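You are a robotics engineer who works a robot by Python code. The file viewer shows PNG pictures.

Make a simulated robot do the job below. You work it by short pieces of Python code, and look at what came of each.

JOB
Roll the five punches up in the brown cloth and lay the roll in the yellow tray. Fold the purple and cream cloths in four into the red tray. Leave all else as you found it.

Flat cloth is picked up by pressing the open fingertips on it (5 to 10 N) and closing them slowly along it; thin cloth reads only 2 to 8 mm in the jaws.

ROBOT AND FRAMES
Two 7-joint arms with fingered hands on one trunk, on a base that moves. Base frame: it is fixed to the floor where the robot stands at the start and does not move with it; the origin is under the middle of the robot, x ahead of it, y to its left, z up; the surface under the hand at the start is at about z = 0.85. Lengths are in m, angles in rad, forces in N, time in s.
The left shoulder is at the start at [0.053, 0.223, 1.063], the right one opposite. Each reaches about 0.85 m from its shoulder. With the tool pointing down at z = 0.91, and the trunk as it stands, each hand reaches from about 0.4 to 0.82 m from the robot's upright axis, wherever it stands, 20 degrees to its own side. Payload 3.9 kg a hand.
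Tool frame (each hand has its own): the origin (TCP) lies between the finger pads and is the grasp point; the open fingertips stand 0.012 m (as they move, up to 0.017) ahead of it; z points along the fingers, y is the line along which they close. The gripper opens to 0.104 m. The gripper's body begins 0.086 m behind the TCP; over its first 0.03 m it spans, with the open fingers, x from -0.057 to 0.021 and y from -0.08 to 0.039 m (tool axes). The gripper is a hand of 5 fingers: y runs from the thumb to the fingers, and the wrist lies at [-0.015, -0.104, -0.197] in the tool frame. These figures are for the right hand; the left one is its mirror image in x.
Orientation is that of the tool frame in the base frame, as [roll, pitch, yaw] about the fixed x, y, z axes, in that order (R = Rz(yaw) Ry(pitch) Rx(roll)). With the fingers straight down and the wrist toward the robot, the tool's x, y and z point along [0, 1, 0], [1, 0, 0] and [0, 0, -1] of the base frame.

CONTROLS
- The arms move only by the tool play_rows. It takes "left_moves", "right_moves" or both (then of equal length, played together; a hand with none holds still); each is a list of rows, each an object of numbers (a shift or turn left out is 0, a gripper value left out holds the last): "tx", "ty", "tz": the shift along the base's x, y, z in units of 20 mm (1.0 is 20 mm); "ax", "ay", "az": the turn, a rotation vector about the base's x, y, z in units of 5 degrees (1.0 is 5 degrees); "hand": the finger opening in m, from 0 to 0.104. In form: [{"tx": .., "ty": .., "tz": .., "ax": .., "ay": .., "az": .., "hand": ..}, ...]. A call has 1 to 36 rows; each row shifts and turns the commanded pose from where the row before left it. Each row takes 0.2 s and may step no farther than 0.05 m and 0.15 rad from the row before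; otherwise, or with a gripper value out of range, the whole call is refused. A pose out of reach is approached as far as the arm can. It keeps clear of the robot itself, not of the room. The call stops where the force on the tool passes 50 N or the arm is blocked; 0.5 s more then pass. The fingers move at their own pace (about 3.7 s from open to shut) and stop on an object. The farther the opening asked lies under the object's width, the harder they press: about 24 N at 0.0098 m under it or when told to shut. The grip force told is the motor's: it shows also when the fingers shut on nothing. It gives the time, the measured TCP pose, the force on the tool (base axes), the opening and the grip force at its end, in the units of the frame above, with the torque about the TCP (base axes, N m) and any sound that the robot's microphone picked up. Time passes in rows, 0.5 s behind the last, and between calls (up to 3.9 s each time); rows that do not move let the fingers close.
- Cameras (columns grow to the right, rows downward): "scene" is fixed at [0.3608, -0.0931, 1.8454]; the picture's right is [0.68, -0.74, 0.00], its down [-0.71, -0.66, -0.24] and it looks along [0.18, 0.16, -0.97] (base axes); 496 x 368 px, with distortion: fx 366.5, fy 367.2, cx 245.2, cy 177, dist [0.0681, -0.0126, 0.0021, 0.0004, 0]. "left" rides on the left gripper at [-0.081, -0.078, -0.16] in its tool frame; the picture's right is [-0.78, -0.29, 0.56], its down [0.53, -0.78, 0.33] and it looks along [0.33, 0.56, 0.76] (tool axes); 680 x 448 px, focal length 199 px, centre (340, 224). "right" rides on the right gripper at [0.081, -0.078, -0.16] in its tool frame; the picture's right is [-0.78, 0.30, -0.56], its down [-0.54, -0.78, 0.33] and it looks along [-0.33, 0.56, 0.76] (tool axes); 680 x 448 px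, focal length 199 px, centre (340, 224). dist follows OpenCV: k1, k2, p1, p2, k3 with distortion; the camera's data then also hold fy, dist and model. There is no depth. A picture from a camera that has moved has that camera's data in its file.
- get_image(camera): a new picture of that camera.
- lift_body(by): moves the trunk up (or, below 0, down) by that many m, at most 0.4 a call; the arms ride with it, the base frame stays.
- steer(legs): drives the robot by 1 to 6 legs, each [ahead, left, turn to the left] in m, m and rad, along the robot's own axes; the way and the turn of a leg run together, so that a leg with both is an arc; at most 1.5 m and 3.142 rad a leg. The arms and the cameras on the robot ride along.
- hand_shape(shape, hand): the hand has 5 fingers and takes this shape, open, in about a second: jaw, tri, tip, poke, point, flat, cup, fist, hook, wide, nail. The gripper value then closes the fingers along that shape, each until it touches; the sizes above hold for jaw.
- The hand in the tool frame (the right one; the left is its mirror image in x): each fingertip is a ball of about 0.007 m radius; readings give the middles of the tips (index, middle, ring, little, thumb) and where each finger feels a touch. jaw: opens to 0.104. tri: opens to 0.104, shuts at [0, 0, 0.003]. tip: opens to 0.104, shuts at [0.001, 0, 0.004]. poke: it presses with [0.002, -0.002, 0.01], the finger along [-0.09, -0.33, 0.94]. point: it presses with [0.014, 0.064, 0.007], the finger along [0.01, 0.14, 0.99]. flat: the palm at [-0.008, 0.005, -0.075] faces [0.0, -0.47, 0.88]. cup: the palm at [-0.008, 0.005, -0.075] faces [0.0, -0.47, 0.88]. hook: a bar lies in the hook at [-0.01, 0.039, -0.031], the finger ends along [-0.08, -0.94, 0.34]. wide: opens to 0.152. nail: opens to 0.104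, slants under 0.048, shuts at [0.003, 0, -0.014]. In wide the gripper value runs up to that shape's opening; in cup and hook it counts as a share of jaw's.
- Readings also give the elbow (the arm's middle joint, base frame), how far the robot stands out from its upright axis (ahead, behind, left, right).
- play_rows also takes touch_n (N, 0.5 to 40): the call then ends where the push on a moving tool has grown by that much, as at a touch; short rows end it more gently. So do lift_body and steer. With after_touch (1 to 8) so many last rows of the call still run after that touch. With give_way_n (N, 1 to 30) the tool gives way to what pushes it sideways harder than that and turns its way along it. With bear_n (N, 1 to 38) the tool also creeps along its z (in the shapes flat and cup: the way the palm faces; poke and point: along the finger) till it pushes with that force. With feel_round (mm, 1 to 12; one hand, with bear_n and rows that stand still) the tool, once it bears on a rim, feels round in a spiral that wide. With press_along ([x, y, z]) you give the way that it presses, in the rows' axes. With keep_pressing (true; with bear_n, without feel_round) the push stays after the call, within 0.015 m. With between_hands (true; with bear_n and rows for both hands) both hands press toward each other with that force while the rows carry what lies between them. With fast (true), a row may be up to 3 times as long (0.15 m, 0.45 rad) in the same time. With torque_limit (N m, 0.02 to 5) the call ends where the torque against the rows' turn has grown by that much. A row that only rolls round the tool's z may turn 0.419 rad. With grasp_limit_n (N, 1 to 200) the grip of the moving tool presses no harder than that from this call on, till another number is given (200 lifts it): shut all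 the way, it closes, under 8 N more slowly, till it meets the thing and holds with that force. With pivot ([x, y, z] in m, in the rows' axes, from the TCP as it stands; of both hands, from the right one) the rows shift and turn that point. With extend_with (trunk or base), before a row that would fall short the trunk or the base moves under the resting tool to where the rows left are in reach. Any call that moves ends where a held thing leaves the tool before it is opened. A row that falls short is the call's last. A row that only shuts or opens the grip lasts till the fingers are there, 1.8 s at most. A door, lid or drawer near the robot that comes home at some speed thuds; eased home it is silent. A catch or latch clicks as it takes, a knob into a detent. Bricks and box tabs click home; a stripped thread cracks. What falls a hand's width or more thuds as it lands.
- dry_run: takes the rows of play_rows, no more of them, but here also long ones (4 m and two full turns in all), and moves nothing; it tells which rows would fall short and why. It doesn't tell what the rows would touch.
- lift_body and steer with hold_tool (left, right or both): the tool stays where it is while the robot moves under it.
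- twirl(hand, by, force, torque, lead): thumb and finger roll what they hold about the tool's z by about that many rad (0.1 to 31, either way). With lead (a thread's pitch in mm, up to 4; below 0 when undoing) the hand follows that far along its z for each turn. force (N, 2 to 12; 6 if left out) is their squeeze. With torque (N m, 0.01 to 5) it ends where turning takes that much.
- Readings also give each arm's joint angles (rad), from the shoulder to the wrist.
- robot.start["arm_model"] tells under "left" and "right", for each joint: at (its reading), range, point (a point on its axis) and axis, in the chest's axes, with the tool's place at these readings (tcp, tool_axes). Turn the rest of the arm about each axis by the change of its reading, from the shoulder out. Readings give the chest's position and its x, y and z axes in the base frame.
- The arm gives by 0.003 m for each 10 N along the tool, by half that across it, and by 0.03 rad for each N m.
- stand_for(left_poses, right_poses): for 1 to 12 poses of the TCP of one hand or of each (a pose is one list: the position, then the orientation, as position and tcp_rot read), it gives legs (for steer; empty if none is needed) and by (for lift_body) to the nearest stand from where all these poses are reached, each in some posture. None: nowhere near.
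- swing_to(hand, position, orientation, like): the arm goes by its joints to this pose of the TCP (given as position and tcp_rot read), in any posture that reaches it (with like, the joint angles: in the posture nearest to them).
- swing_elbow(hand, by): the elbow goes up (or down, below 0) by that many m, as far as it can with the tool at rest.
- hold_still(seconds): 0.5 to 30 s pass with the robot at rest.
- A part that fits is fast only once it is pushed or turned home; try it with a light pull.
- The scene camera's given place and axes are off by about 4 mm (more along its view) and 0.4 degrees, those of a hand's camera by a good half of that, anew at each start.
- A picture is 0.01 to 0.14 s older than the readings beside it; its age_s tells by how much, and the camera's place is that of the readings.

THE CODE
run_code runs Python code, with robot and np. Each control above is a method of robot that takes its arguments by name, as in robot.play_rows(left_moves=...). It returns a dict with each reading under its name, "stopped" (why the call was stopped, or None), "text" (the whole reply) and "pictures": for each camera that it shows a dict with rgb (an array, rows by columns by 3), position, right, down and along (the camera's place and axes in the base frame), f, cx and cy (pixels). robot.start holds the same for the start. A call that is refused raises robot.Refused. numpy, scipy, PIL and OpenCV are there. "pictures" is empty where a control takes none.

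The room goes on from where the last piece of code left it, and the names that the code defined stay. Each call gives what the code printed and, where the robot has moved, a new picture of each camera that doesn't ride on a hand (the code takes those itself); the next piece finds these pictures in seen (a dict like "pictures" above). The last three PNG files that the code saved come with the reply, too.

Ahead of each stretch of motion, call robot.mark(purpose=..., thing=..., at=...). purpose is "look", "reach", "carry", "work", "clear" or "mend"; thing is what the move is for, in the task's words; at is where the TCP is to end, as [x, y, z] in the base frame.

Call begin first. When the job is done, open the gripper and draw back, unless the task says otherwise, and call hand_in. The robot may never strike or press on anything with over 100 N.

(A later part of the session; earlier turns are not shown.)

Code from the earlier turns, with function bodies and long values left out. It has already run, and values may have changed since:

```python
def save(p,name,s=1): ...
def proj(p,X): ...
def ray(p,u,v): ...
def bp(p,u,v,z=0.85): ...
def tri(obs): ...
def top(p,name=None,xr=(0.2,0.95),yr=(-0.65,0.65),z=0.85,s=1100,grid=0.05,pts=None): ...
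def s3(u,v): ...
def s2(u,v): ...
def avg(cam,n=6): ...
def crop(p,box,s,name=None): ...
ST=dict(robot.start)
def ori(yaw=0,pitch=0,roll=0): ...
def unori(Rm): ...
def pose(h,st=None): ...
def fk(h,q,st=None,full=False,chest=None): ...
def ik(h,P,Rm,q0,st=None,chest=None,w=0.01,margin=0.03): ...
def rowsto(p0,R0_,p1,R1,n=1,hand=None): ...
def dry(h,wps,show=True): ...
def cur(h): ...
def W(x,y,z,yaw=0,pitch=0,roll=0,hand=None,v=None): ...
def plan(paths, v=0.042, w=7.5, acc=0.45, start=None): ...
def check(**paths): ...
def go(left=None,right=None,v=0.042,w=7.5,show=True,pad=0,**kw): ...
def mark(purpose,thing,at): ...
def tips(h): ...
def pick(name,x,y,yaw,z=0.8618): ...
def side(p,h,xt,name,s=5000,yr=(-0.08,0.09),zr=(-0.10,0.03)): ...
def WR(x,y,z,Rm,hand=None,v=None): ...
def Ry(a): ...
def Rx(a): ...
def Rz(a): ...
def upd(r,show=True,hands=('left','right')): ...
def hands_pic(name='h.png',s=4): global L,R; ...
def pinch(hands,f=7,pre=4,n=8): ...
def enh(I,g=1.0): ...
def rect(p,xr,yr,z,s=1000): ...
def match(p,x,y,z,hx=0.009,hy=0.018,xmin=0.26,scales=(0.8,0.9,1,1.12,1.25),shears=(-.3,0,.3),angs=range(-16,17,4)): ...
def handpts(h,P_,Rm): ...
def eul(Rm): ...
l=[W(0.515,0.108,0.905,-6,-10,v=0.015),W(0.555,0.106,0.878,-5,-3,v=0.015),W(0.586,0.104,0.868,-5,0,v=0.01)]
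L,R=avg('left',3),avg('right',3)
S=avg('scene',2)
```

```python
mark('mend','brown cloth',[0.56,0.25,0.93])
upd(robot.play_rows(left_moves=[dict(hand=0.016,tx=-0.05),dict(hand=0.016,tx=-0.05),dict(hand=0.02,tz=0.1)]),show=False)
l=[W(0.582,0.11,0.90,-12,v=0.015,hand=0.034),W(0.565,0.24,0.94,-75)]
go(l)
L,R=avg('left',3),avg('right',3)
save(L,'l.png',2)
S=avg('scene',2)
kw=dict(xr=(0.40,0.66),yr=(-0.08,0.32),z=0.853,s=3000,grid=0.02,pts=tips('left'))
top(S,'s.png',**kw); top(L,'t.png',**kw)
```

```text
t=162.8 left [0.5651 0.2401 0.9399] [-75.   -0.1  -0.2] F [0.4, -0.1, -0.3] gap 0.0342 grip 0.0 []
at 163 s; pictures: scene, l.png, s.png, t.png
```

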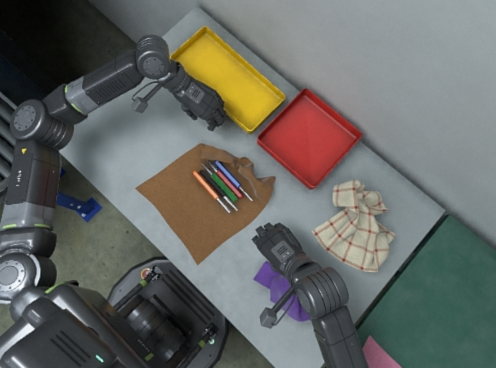

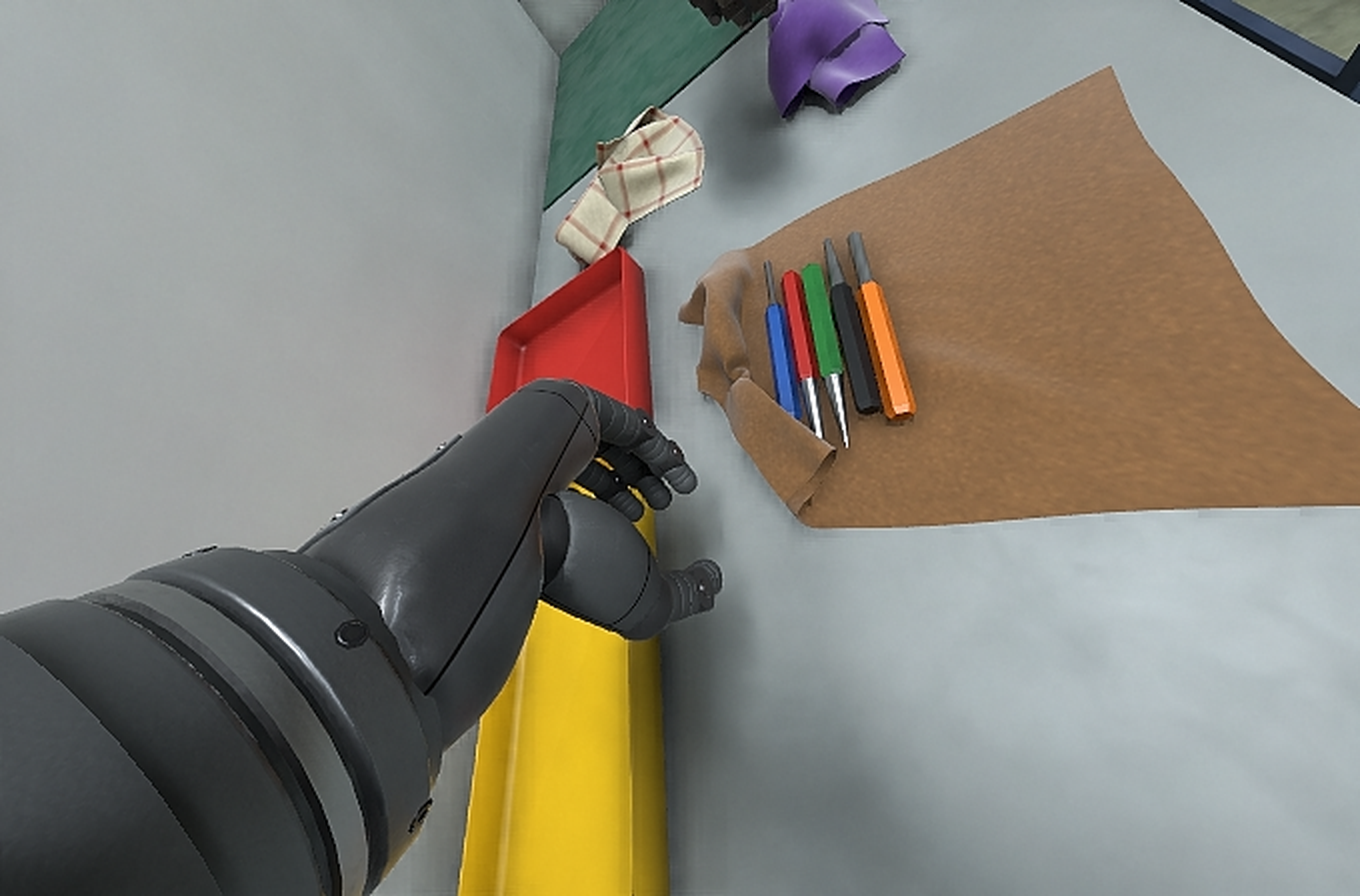

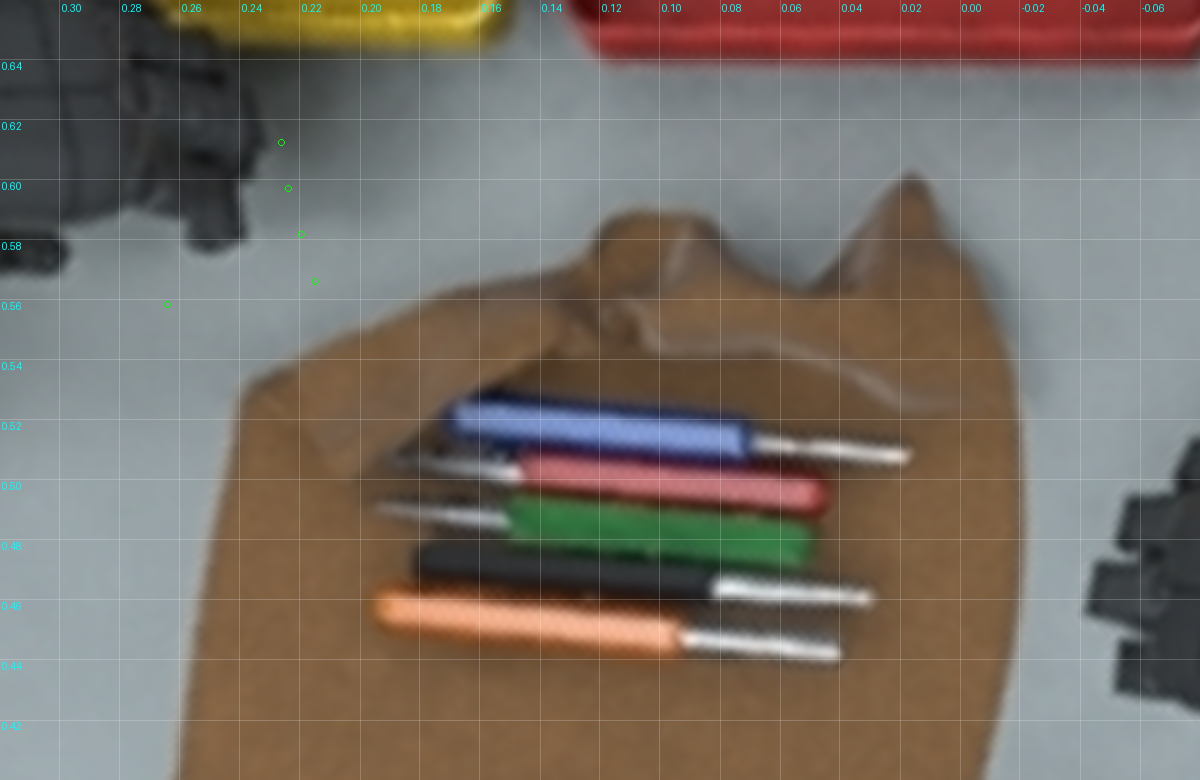

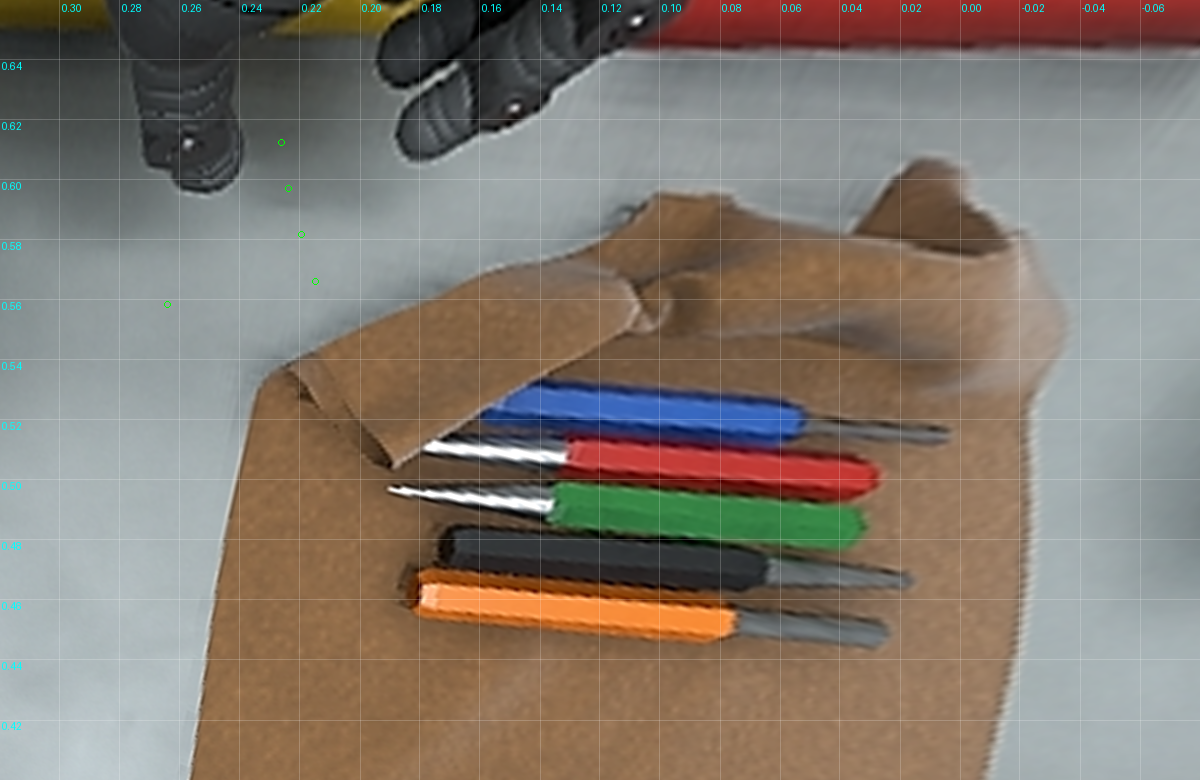

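```python
l=[W(0.55,0.215,0.925,-70,hand=0.028),W(0.540,0.193,0.895,-66)]
r_=[W(0.53,-0.03,0.95,83,hand=0.026),W(0.578,0.012,0.905,85)]
if check(left=l,right=r_):
    mark('mend','brown cloth',[0.54,0.193,0.868])
    go(l,r_)
L,R=avg('left',3),avg('right',3)
kw=dict(xr=(0.46,0.66),yr=(-0.06,0.28),z=0.856,s=3600,grid=0.02,pts=np.r_[tips('left'),tips('right')])
enh(top(L,None,**kw)).save('l.png'); enh(top(R,None,**kw)).save('r.png'); hands_pic()
```

```text
7 rows: every row is in reach
 t=165.4 left [0.5401 0.1928 0.8947] [-65.9  -0.    0. ] F [0.1, 0.2, 0.2] gap 0.0267 grip 0.1 []
 t=165.4 right [0.5776 0.0128 0.9048] [85.2 -0.  -0.1] F [-0.1, 0.0, -0.1] gap 0.026 grip 0.1 []
at 165 s; pictures: scene, l.png, r.png, h.png
```

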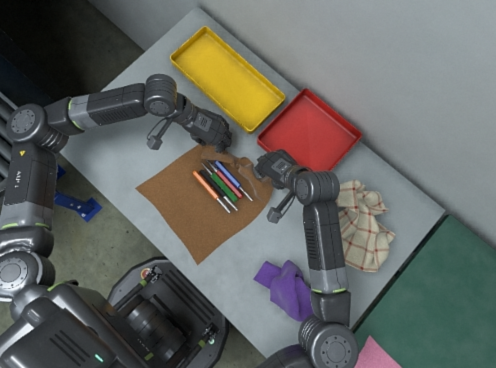

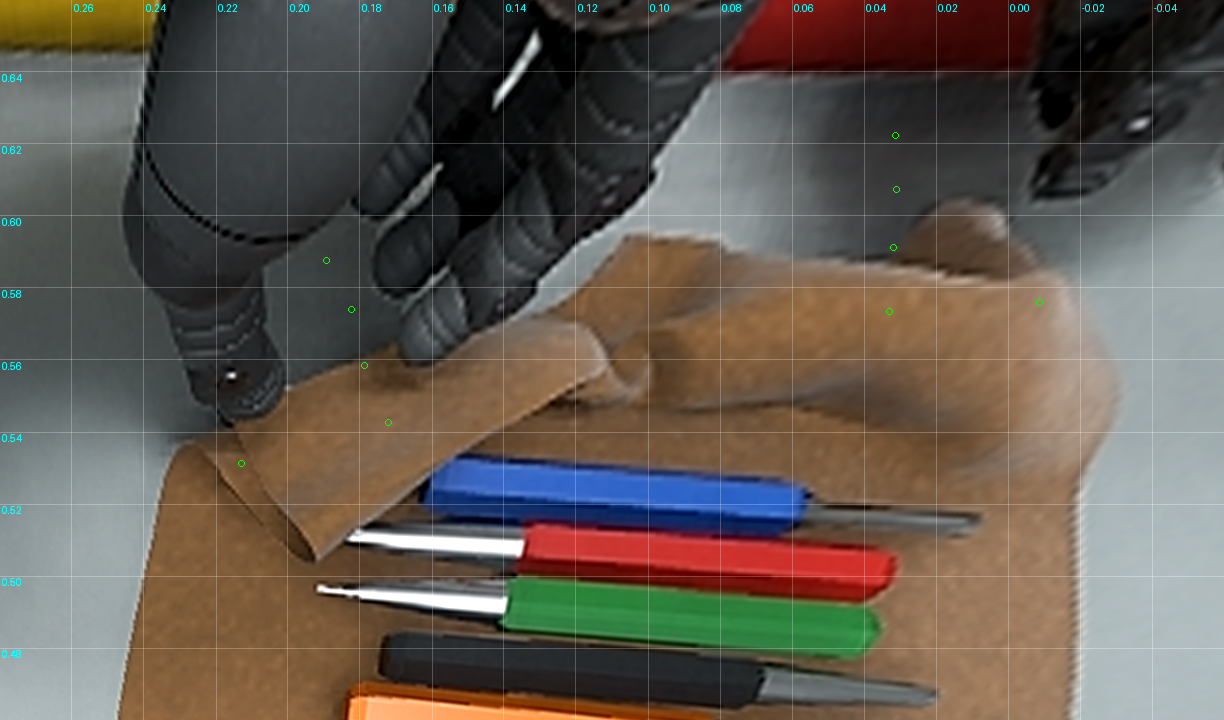

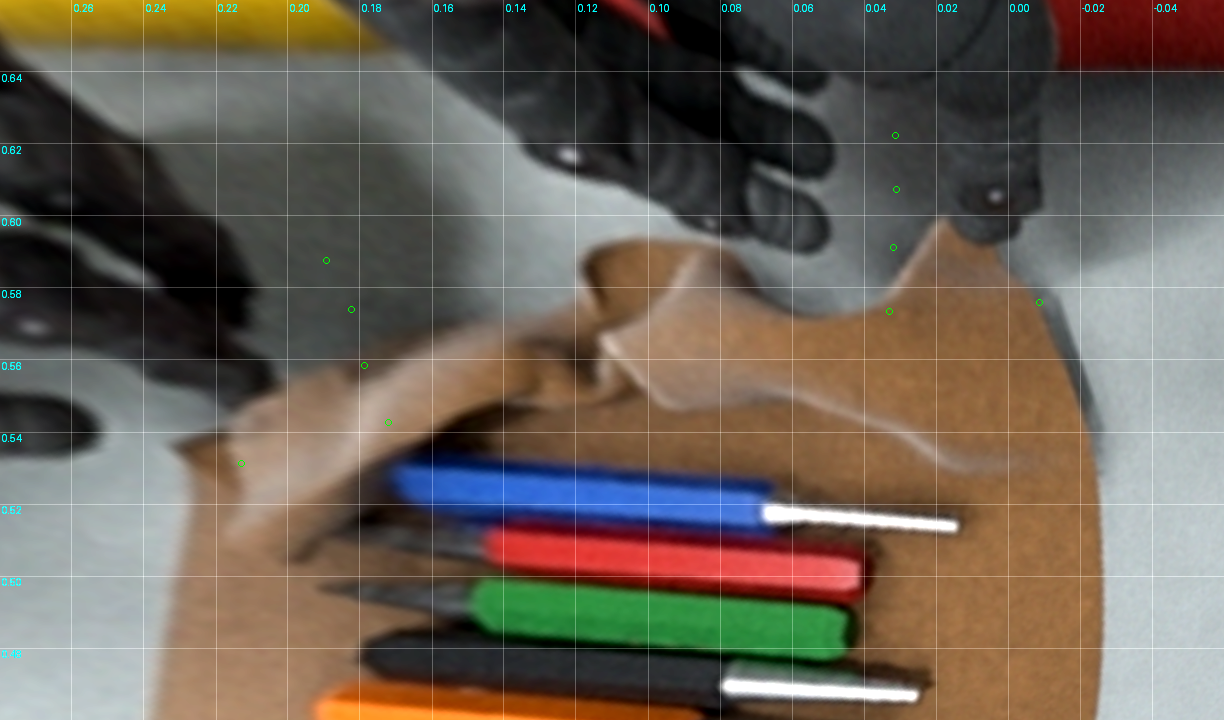

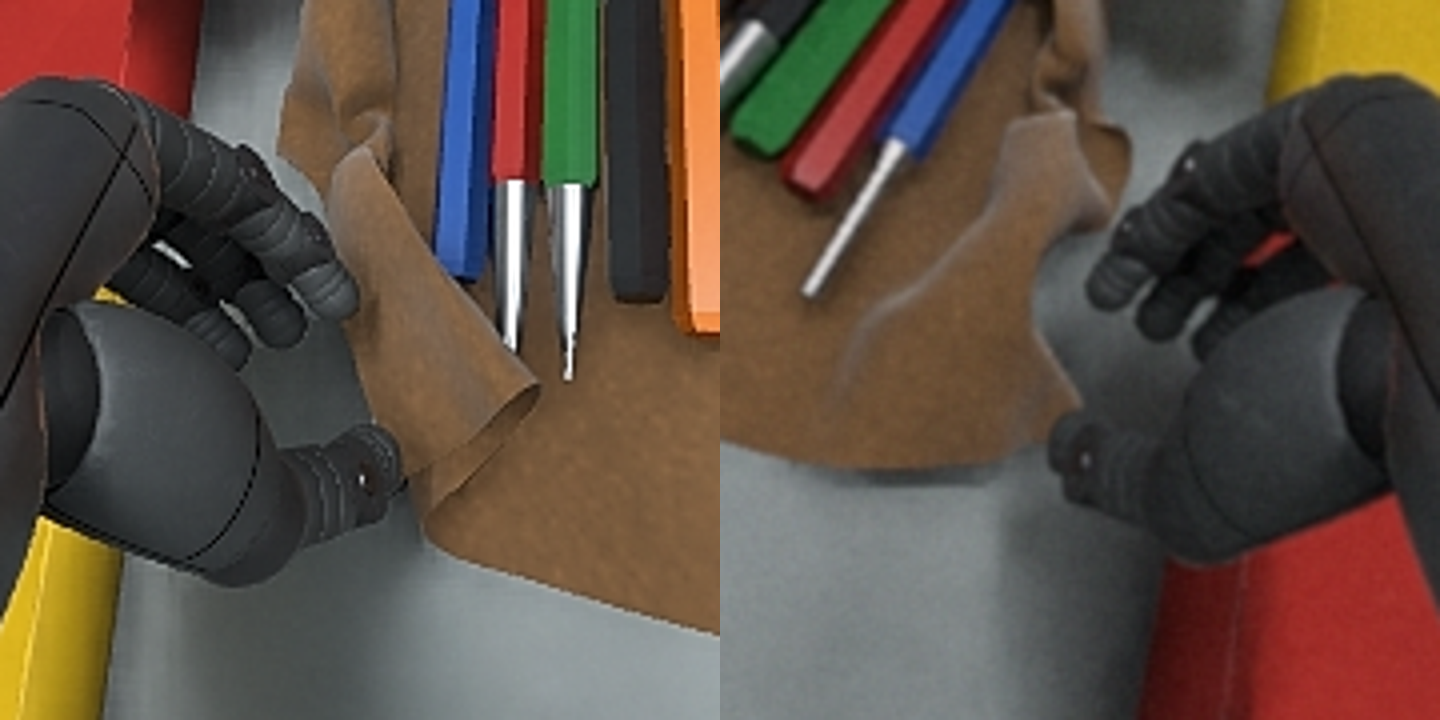

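```python
mark('mend','brown cloth',[0.578,0.222,0.863])
go([W(0.543,0.185,0.878,-66,v=0.012),W(0.543,0.185,0.862,-66,v=0.004)],touch_n=2)
c=cur('left')
R_=plan({'left':[W(0.578,0.224,c[2],-82,v=0.007)]})
upd(robot.play_rows(left_moves=[{},{}]+R_['left_moves'],bear_n=3),hands=['left'])
L,R=avg('left',3),avg('right',3)
kw=dict(xr=(0.46,0.66),yr=(-0.06,0.28),z=0.854,s=3600,grid=0.02,pts=np.r_[tips('left'),tips('right')])
enh(top(L,None,**kw)).save('l.png'); enh(top(R,None,**kw)).save('r.png'); hands_pic()
```

```text
STOPPED: stopped in row 7 (left hand): the force on the tool changed by as much as was asked; the commanded pose now lies on the row's line, as far along as the tool got
 t=167.9 left [0.543  0.1854 0.8634] [-65.9   0.1  -0. ] F [-0.4, 0.0, 1.9] gap 0.0273 grip 0.1 []
 t=170.5 left [0.5782 0.2232 0.8624] [-82.1  -0.    0.2] F [0.2, -0.7, 3.4] gap 0.0286 grip 0.0 []
at 170 s; pictures: scene, l.png, r.png, h.png
```

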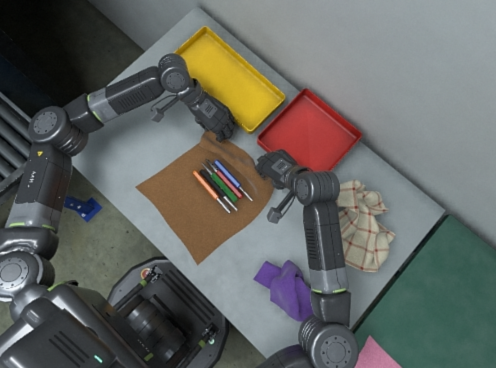

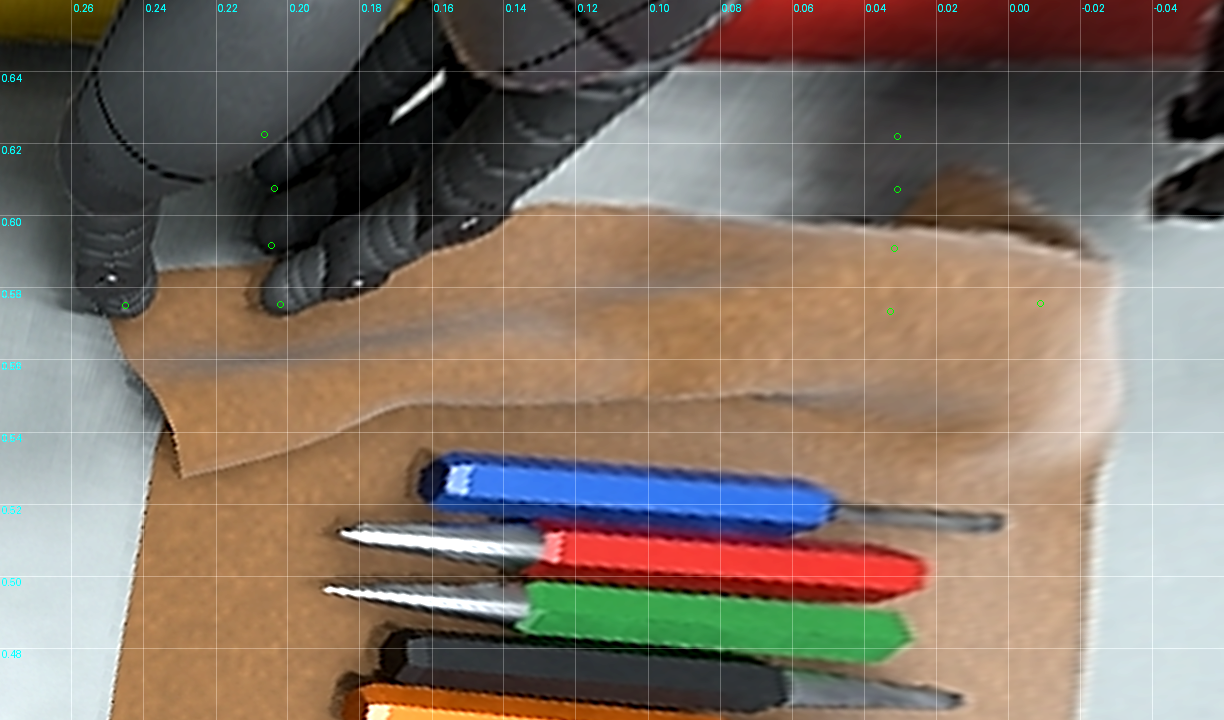

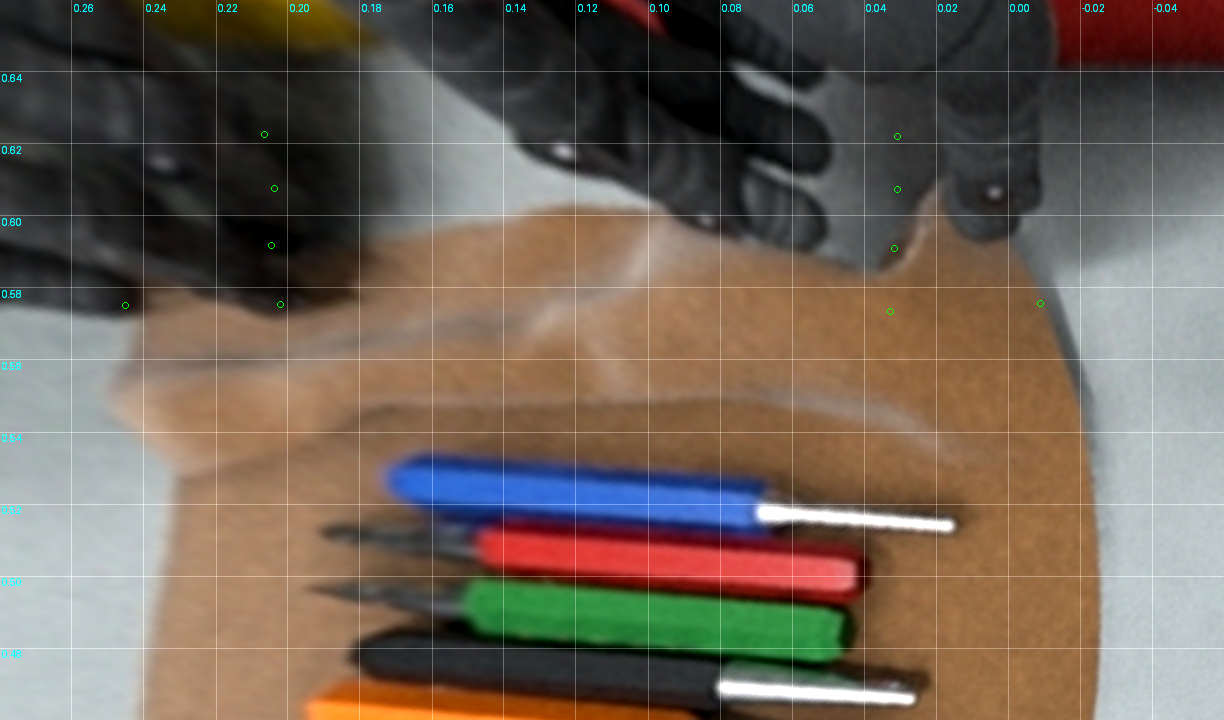

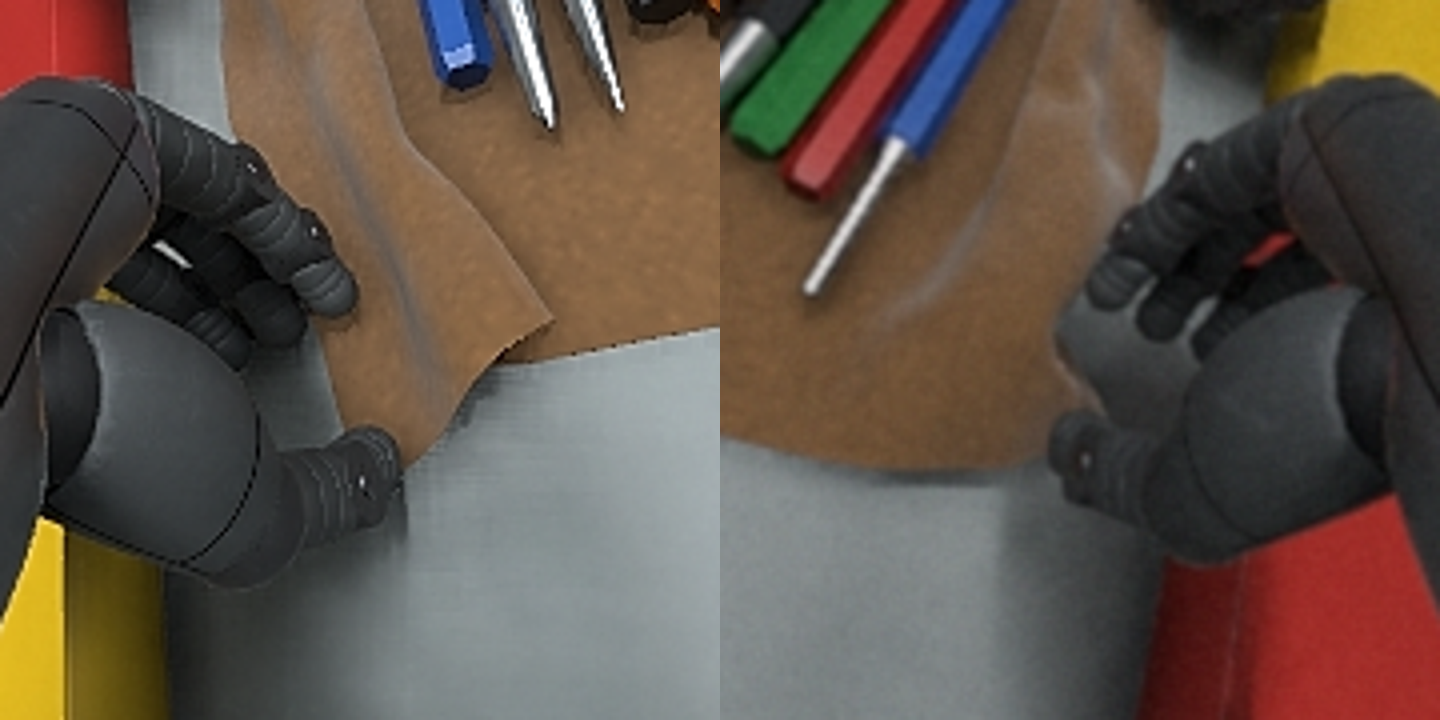

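```python
mark('mend','brown cloth',[0.581,0.013,0.862])
go(None,[W(0.581,0.013,0.88,92,v=0.012,hand=0.022),W(0.581,0.013,0.8635,92,v=0.006)],touch_n=3)
L,R=avg('left',2),avg('right',2)
kw=dict(xr=(0.46,0.66),yr=(-0.06,0.28),z=0.854,s=3600,grid=0.02,pts=np.r_[tips('left'),tips('right')])
enh(top(R,None,**kw)).save('r.png')
```

```text
t=172.7 right [0.5813 0.0129 0.8635] [91.9  0.2  0.2] F [0.1, 0.0, 0.2] gap 0.0233 grip 0.0 []
at 173 s; pictures: scene, r.png
```

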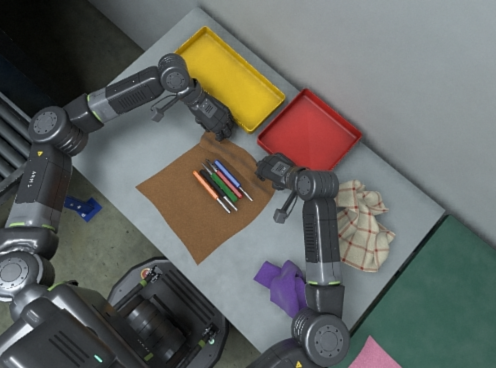

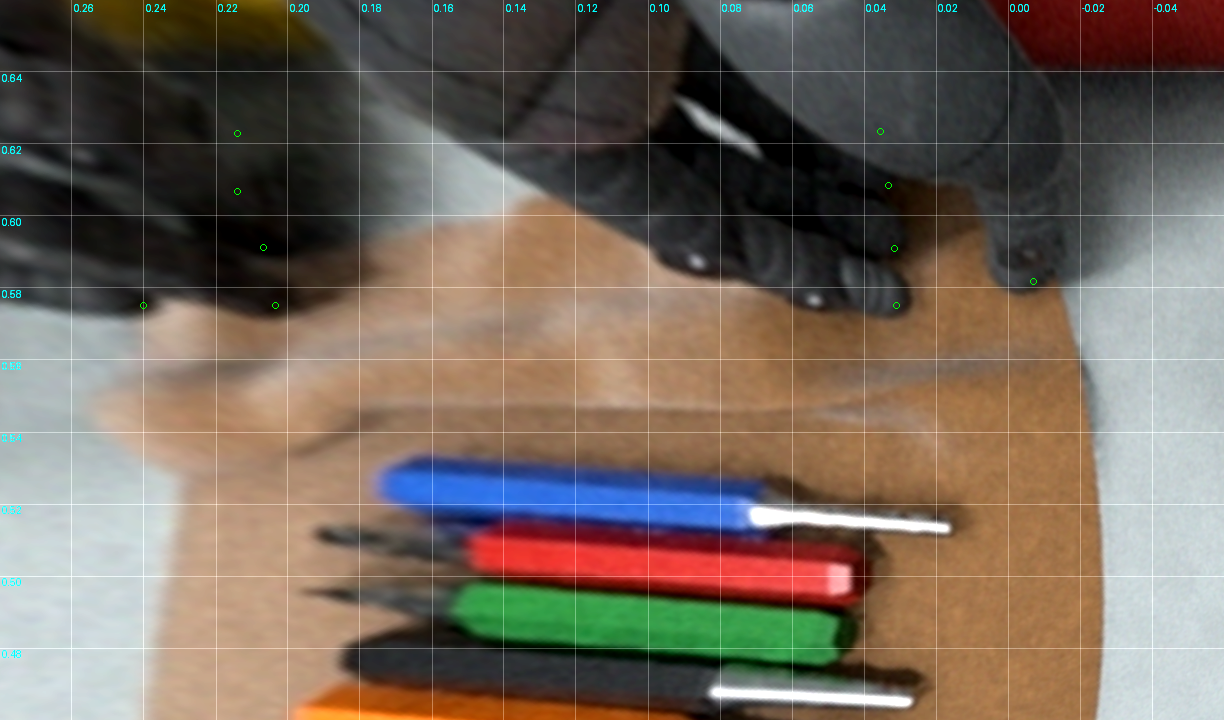

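```python
pinch(['left','right'],n=6)
mark('work','brown cloth',[0.565,0.222,0.89])
go([WR(0.566,0.222,0.893,Ry(-8)@ori(-80),v=0.012)],[WR(0.563,0.012,0.893,Ry(-8)@ori(88))])
L,R=avg('left',2),avg('right',2); save(L,'l.png',2); save(R,'r.png',2)
S=avg('scene',2); crop(S,(130,90,310,270),5,'s.png')
```

```text
t=177.1 left [0.5782 0.2225 0.8614] [-82.   -0.2   0.1] F [1.0, -1.5, 5.4] gap 0.0011 grip 24.0 []
 t=177.1 right [0.5809 0.0139 0.862 ] [91.9 -0.3  0.1] F [-1.0, 0.2, 7.8] gap 0.0 grip 23.7 []
left [[-0.0085, 0.0069, 0.0031], [0.0116, 0.005, 0.0019], [0.0262, 0.0033, 0.0001], [0.0421, 0.005, -0.0118], [0.0016, 0.008, -0.003]]
right [[0.0041, 0.0091, 0.0041], [-0.0112, 0.0017, 0.0031], [-0.0274, 0.0014, 0.0014], [-0.0424, 0.002, -0.0119], [-0.0013, 0.0045, 0.0001]]
STOPPED: stopped in row 4 (left hand): the held thing left the tool; the commanded pose is now the measured one
 t=178.5 left [0.5659 0.2231 0.8896] [-79.9  -1.3   7.8] F [0.2, -0.2, -0.2] gap 0.0 grip 24.4 []
 t=178.5 right [0.5633 0.011  0.889 ] [88.1 -0.1 -8.1] F [0.2, 0.3, 0.0] gap 0.0 grip 3.1 []
at 178 s; pictures: scene, l.png, r.png, s.png
```

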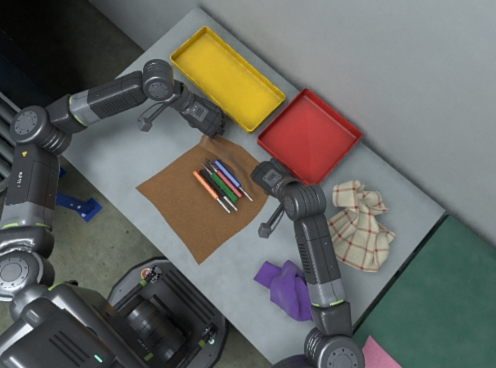

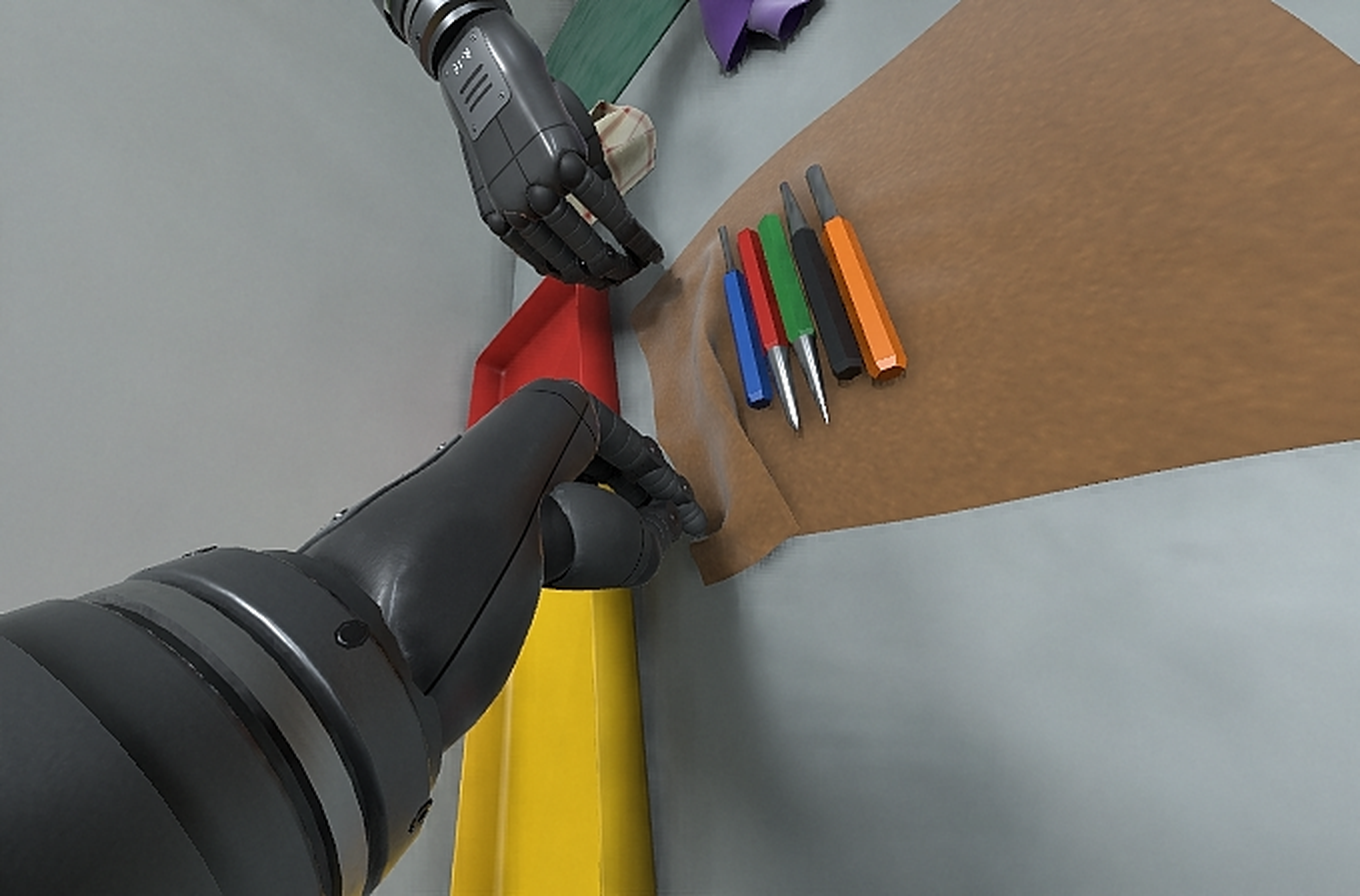

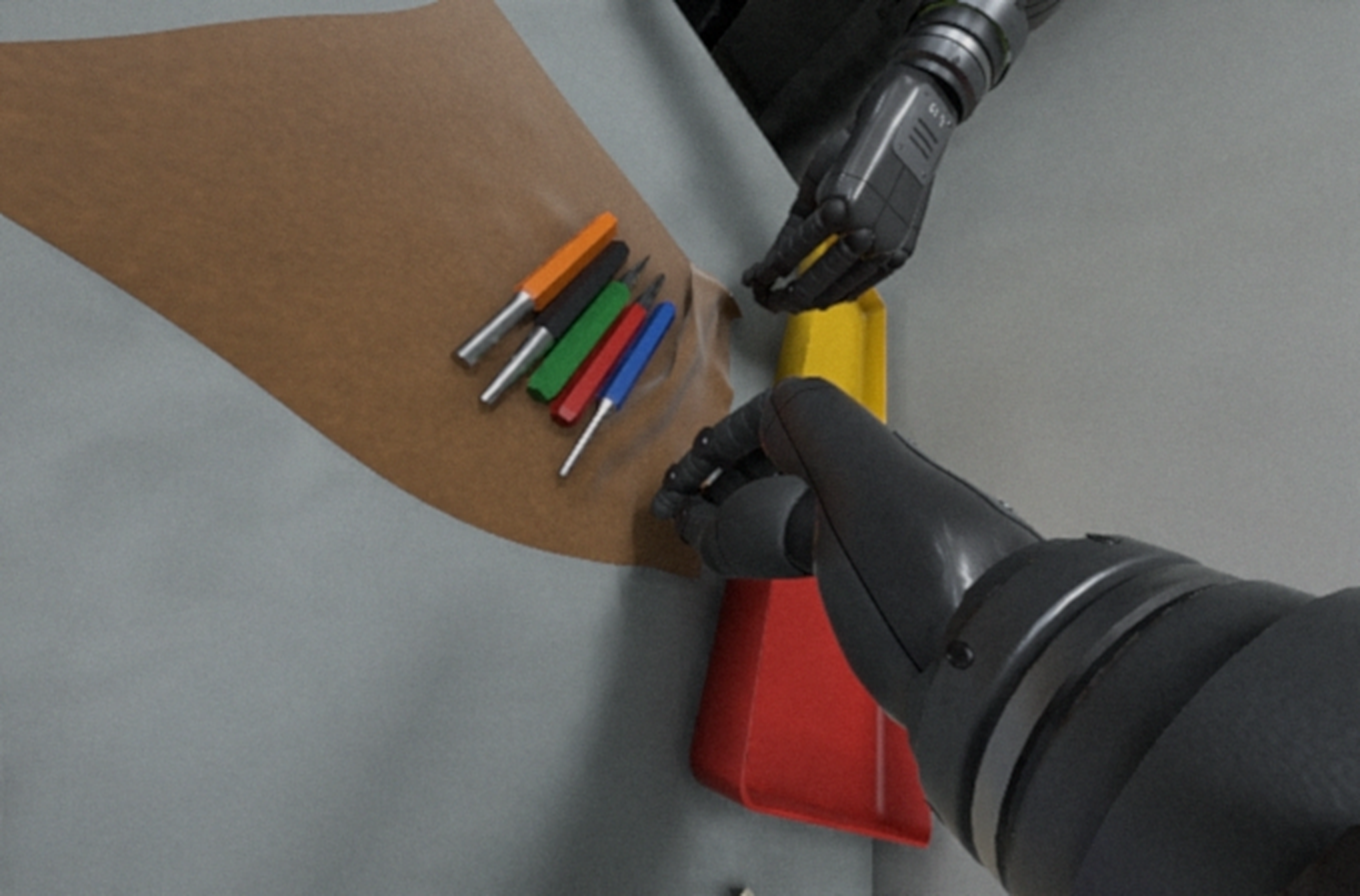

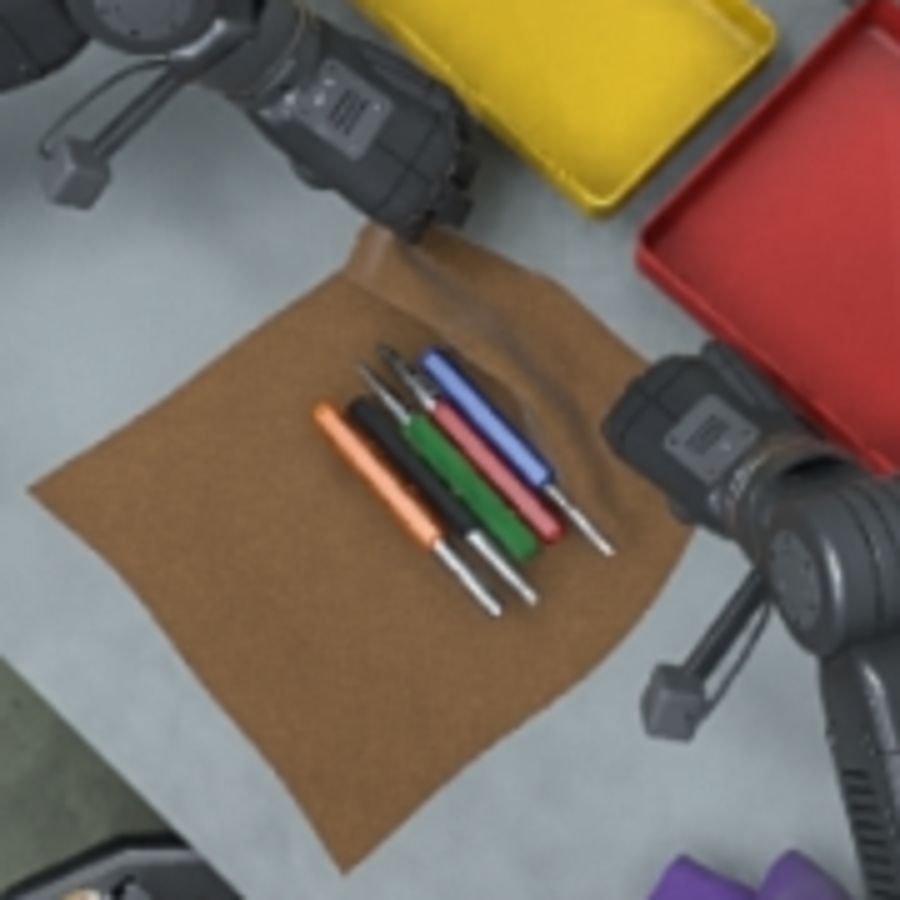

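```python
mark('mend','brown cloth',[0.575,0.205,0.88])
go([W(0.572,0.21,0.884,-84,hand=0.042)],[W(0.578,0.018,0.884,88,hand=0.042)],pad=5)
L,R=avg('left',3),avg('right',3); S=avg('scene',2)
kw=dict(xr=(0.46,0.66),yr=(-0.06,0.28),z=0.852,s=3600,grid=0.02,pts=np.r_[tips('left'),tips('right')])
enh(top(L,None,**kw)).save('l.png'); enh(top(R,None,**kw)).save('r.png'); enh(top(S,None,**kw)).save('s.png')
print(ST['left_fingertips'],ST['right_fingertips'])
```

```text
t=180.4 left [0.5717 0.2101 0.8843] [-84.2   0.2   0.1] F [0.4, 0.1, -0.2] gap 0.0409 grip 0.0 []
 t=180.4 right [0.5778 0.018  0.884 ] [88.2 -0.3 -0.1] F [-0.2, 0.0, 0.3] gap 0.0405 grip 0.0 []
[[-0.0055, 0.0273, 0.0038], [0.0103, 0.0282, 0.0039], [0.0288, 0.0281, -0.0004], [0.0428, 0.0293, -0.0127], [0.0008, -0.0288, 0.0031]] [[0.0053, 0.0287, 0.0042], [-0.0113, 0.0273, 0.0036], [-0.0272, 0.0284, 0.0001], [-0.0421, 0.031, -0.0114], [-0.0001, -0.029, 0.0033]]
at 180 s; pictures: scene, l.png, r.png, s.png
```

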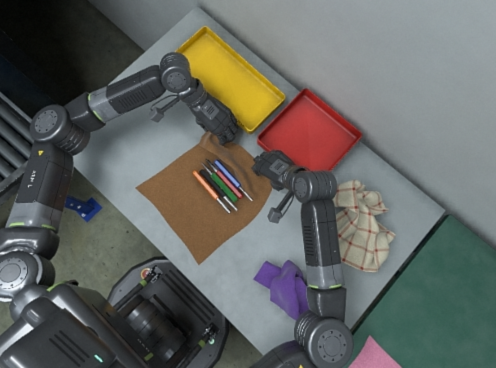

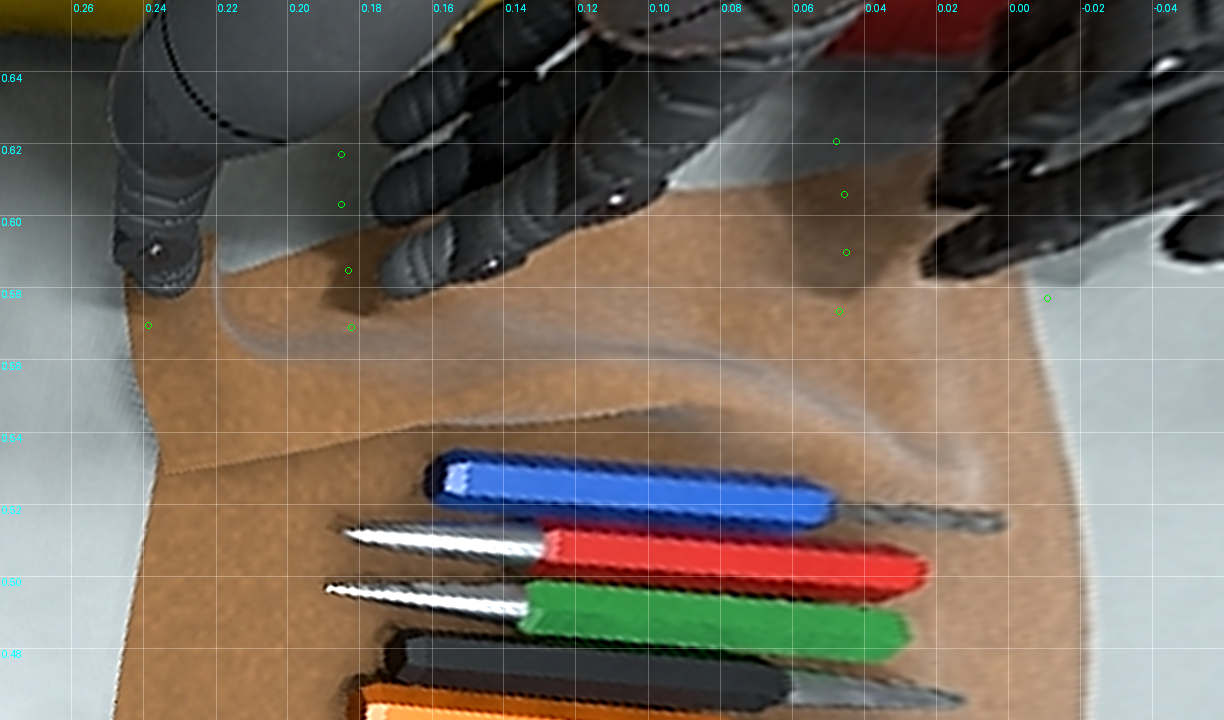

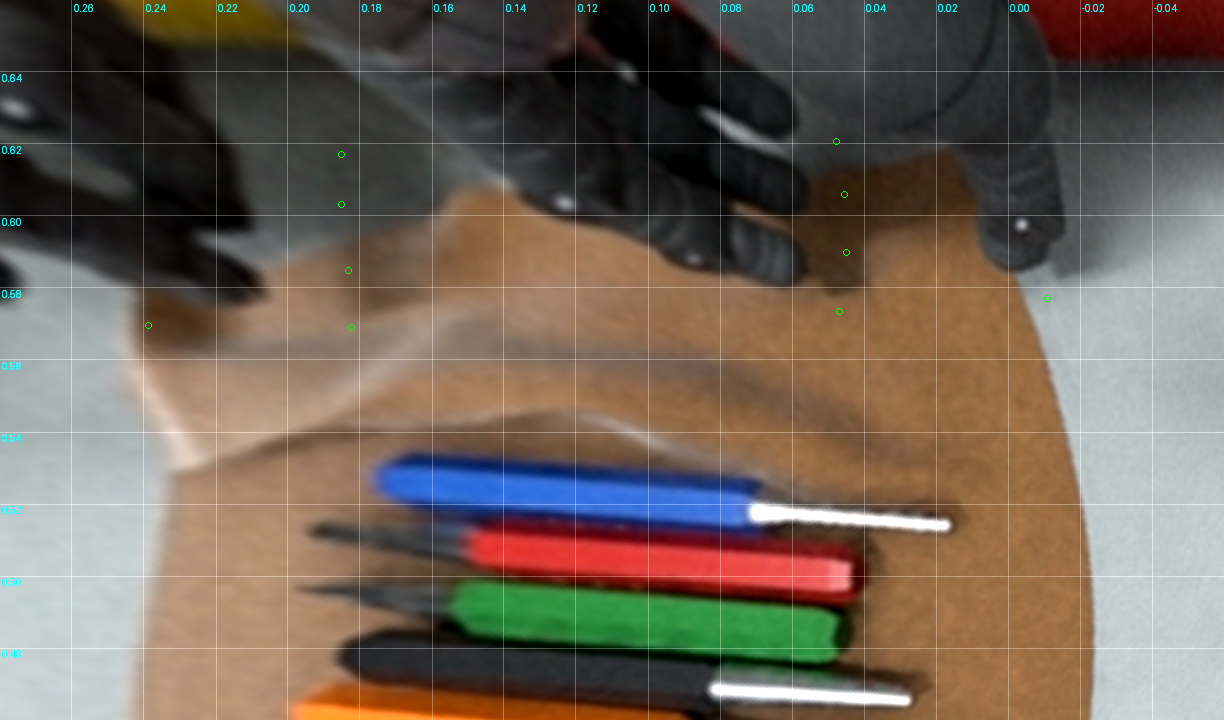

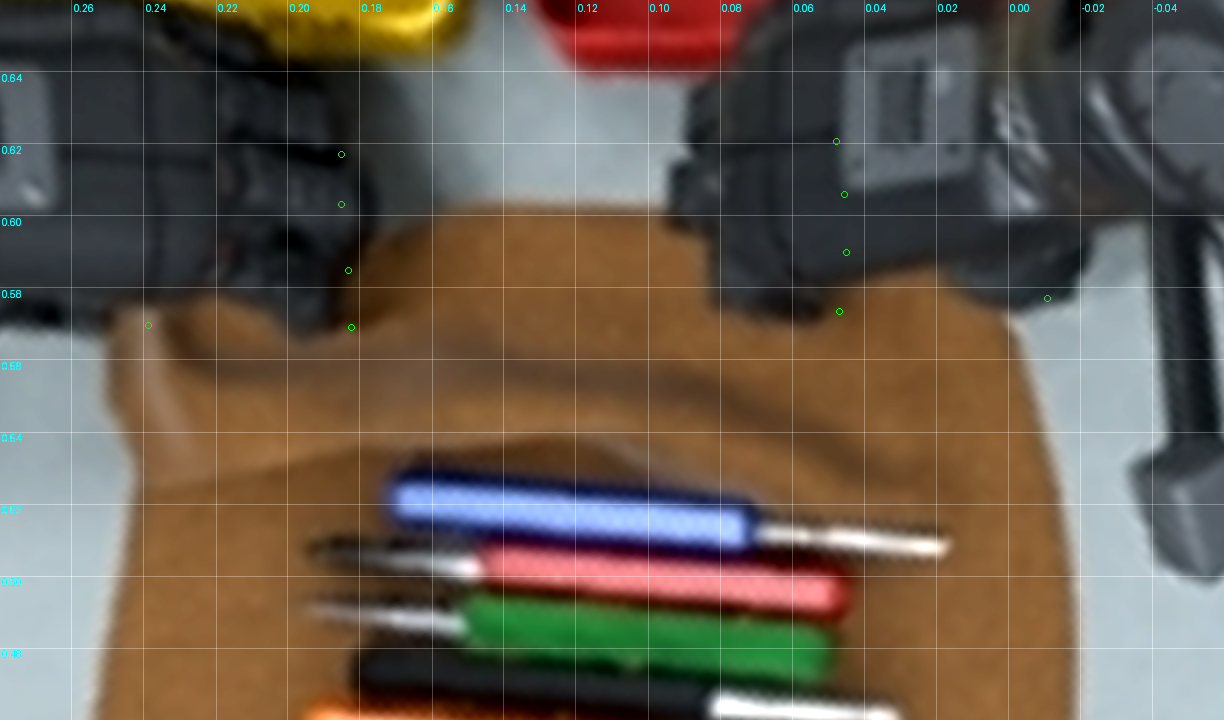

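```python
def pinch2(comp,f=8,pre=4,n=8,extra=2):
    # comp: {hand: shift of the TCP while the fingers close}
    mv={}
    for h,d in comp.items():
        d=np.array(d,float)/0.02/(n-1)
        mv[h+'_moves']=[dict() for i in range(pre)]+[dict(hand=0.0,tx=float(d[0]),ty=float(d[1])) for i in range(n-1)]+[dict(hand=0.0) for i in range(extra)]
    r=robot.play_rows(**mv,bear_n=f); upd(r,hands=list(comp))
    for h in comp: print(h,ST[h+'_fingertips'])
    return r
l=[WR(0.574,0.205,0.872,ori(-75,-2),v=0.01),WR(0.574,0.205,0.8635,ori(-75,-2),v=0.006)]
r_=[WR(0.594,0.040,0.876,Ry(-10)@ori(90,-3)),WR(0.594,0.040,0.8645,Ry(-10)@ori(90,-3))]
if check(left=l,right=r_):
    r=go(l,r_,touch_n=4)
    L,R=avg('left',2),avg('right',2)
    kw=dict(xr=(0.46,0.66),yr=(-0.06,0.28),z=0.852,s=3600,grid=0.02,pts=np.r_[tips('left'),tips('right')])
    enh(top(L,None,**kw)).save('l.png'); enh(top(R,None,**kw)).save('r.png')
```

```text
6 rows: every row is in reach
 t=182.6 left [0.574  0.2046 0.8635] [-74.9  -2.   -0.3] F [-0.1, -0.1, -0.2] gap 0.0409 grip 0.1 []
 t=182.6 right [0.5941 0.0407 0.8649] [ 90.3  -2.9 -10. ] F [-0.1, 0.1, 0.1] gap 0.0405 grip 0.1 []
at 183 s; pictures: scene, l.png, r.png
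```

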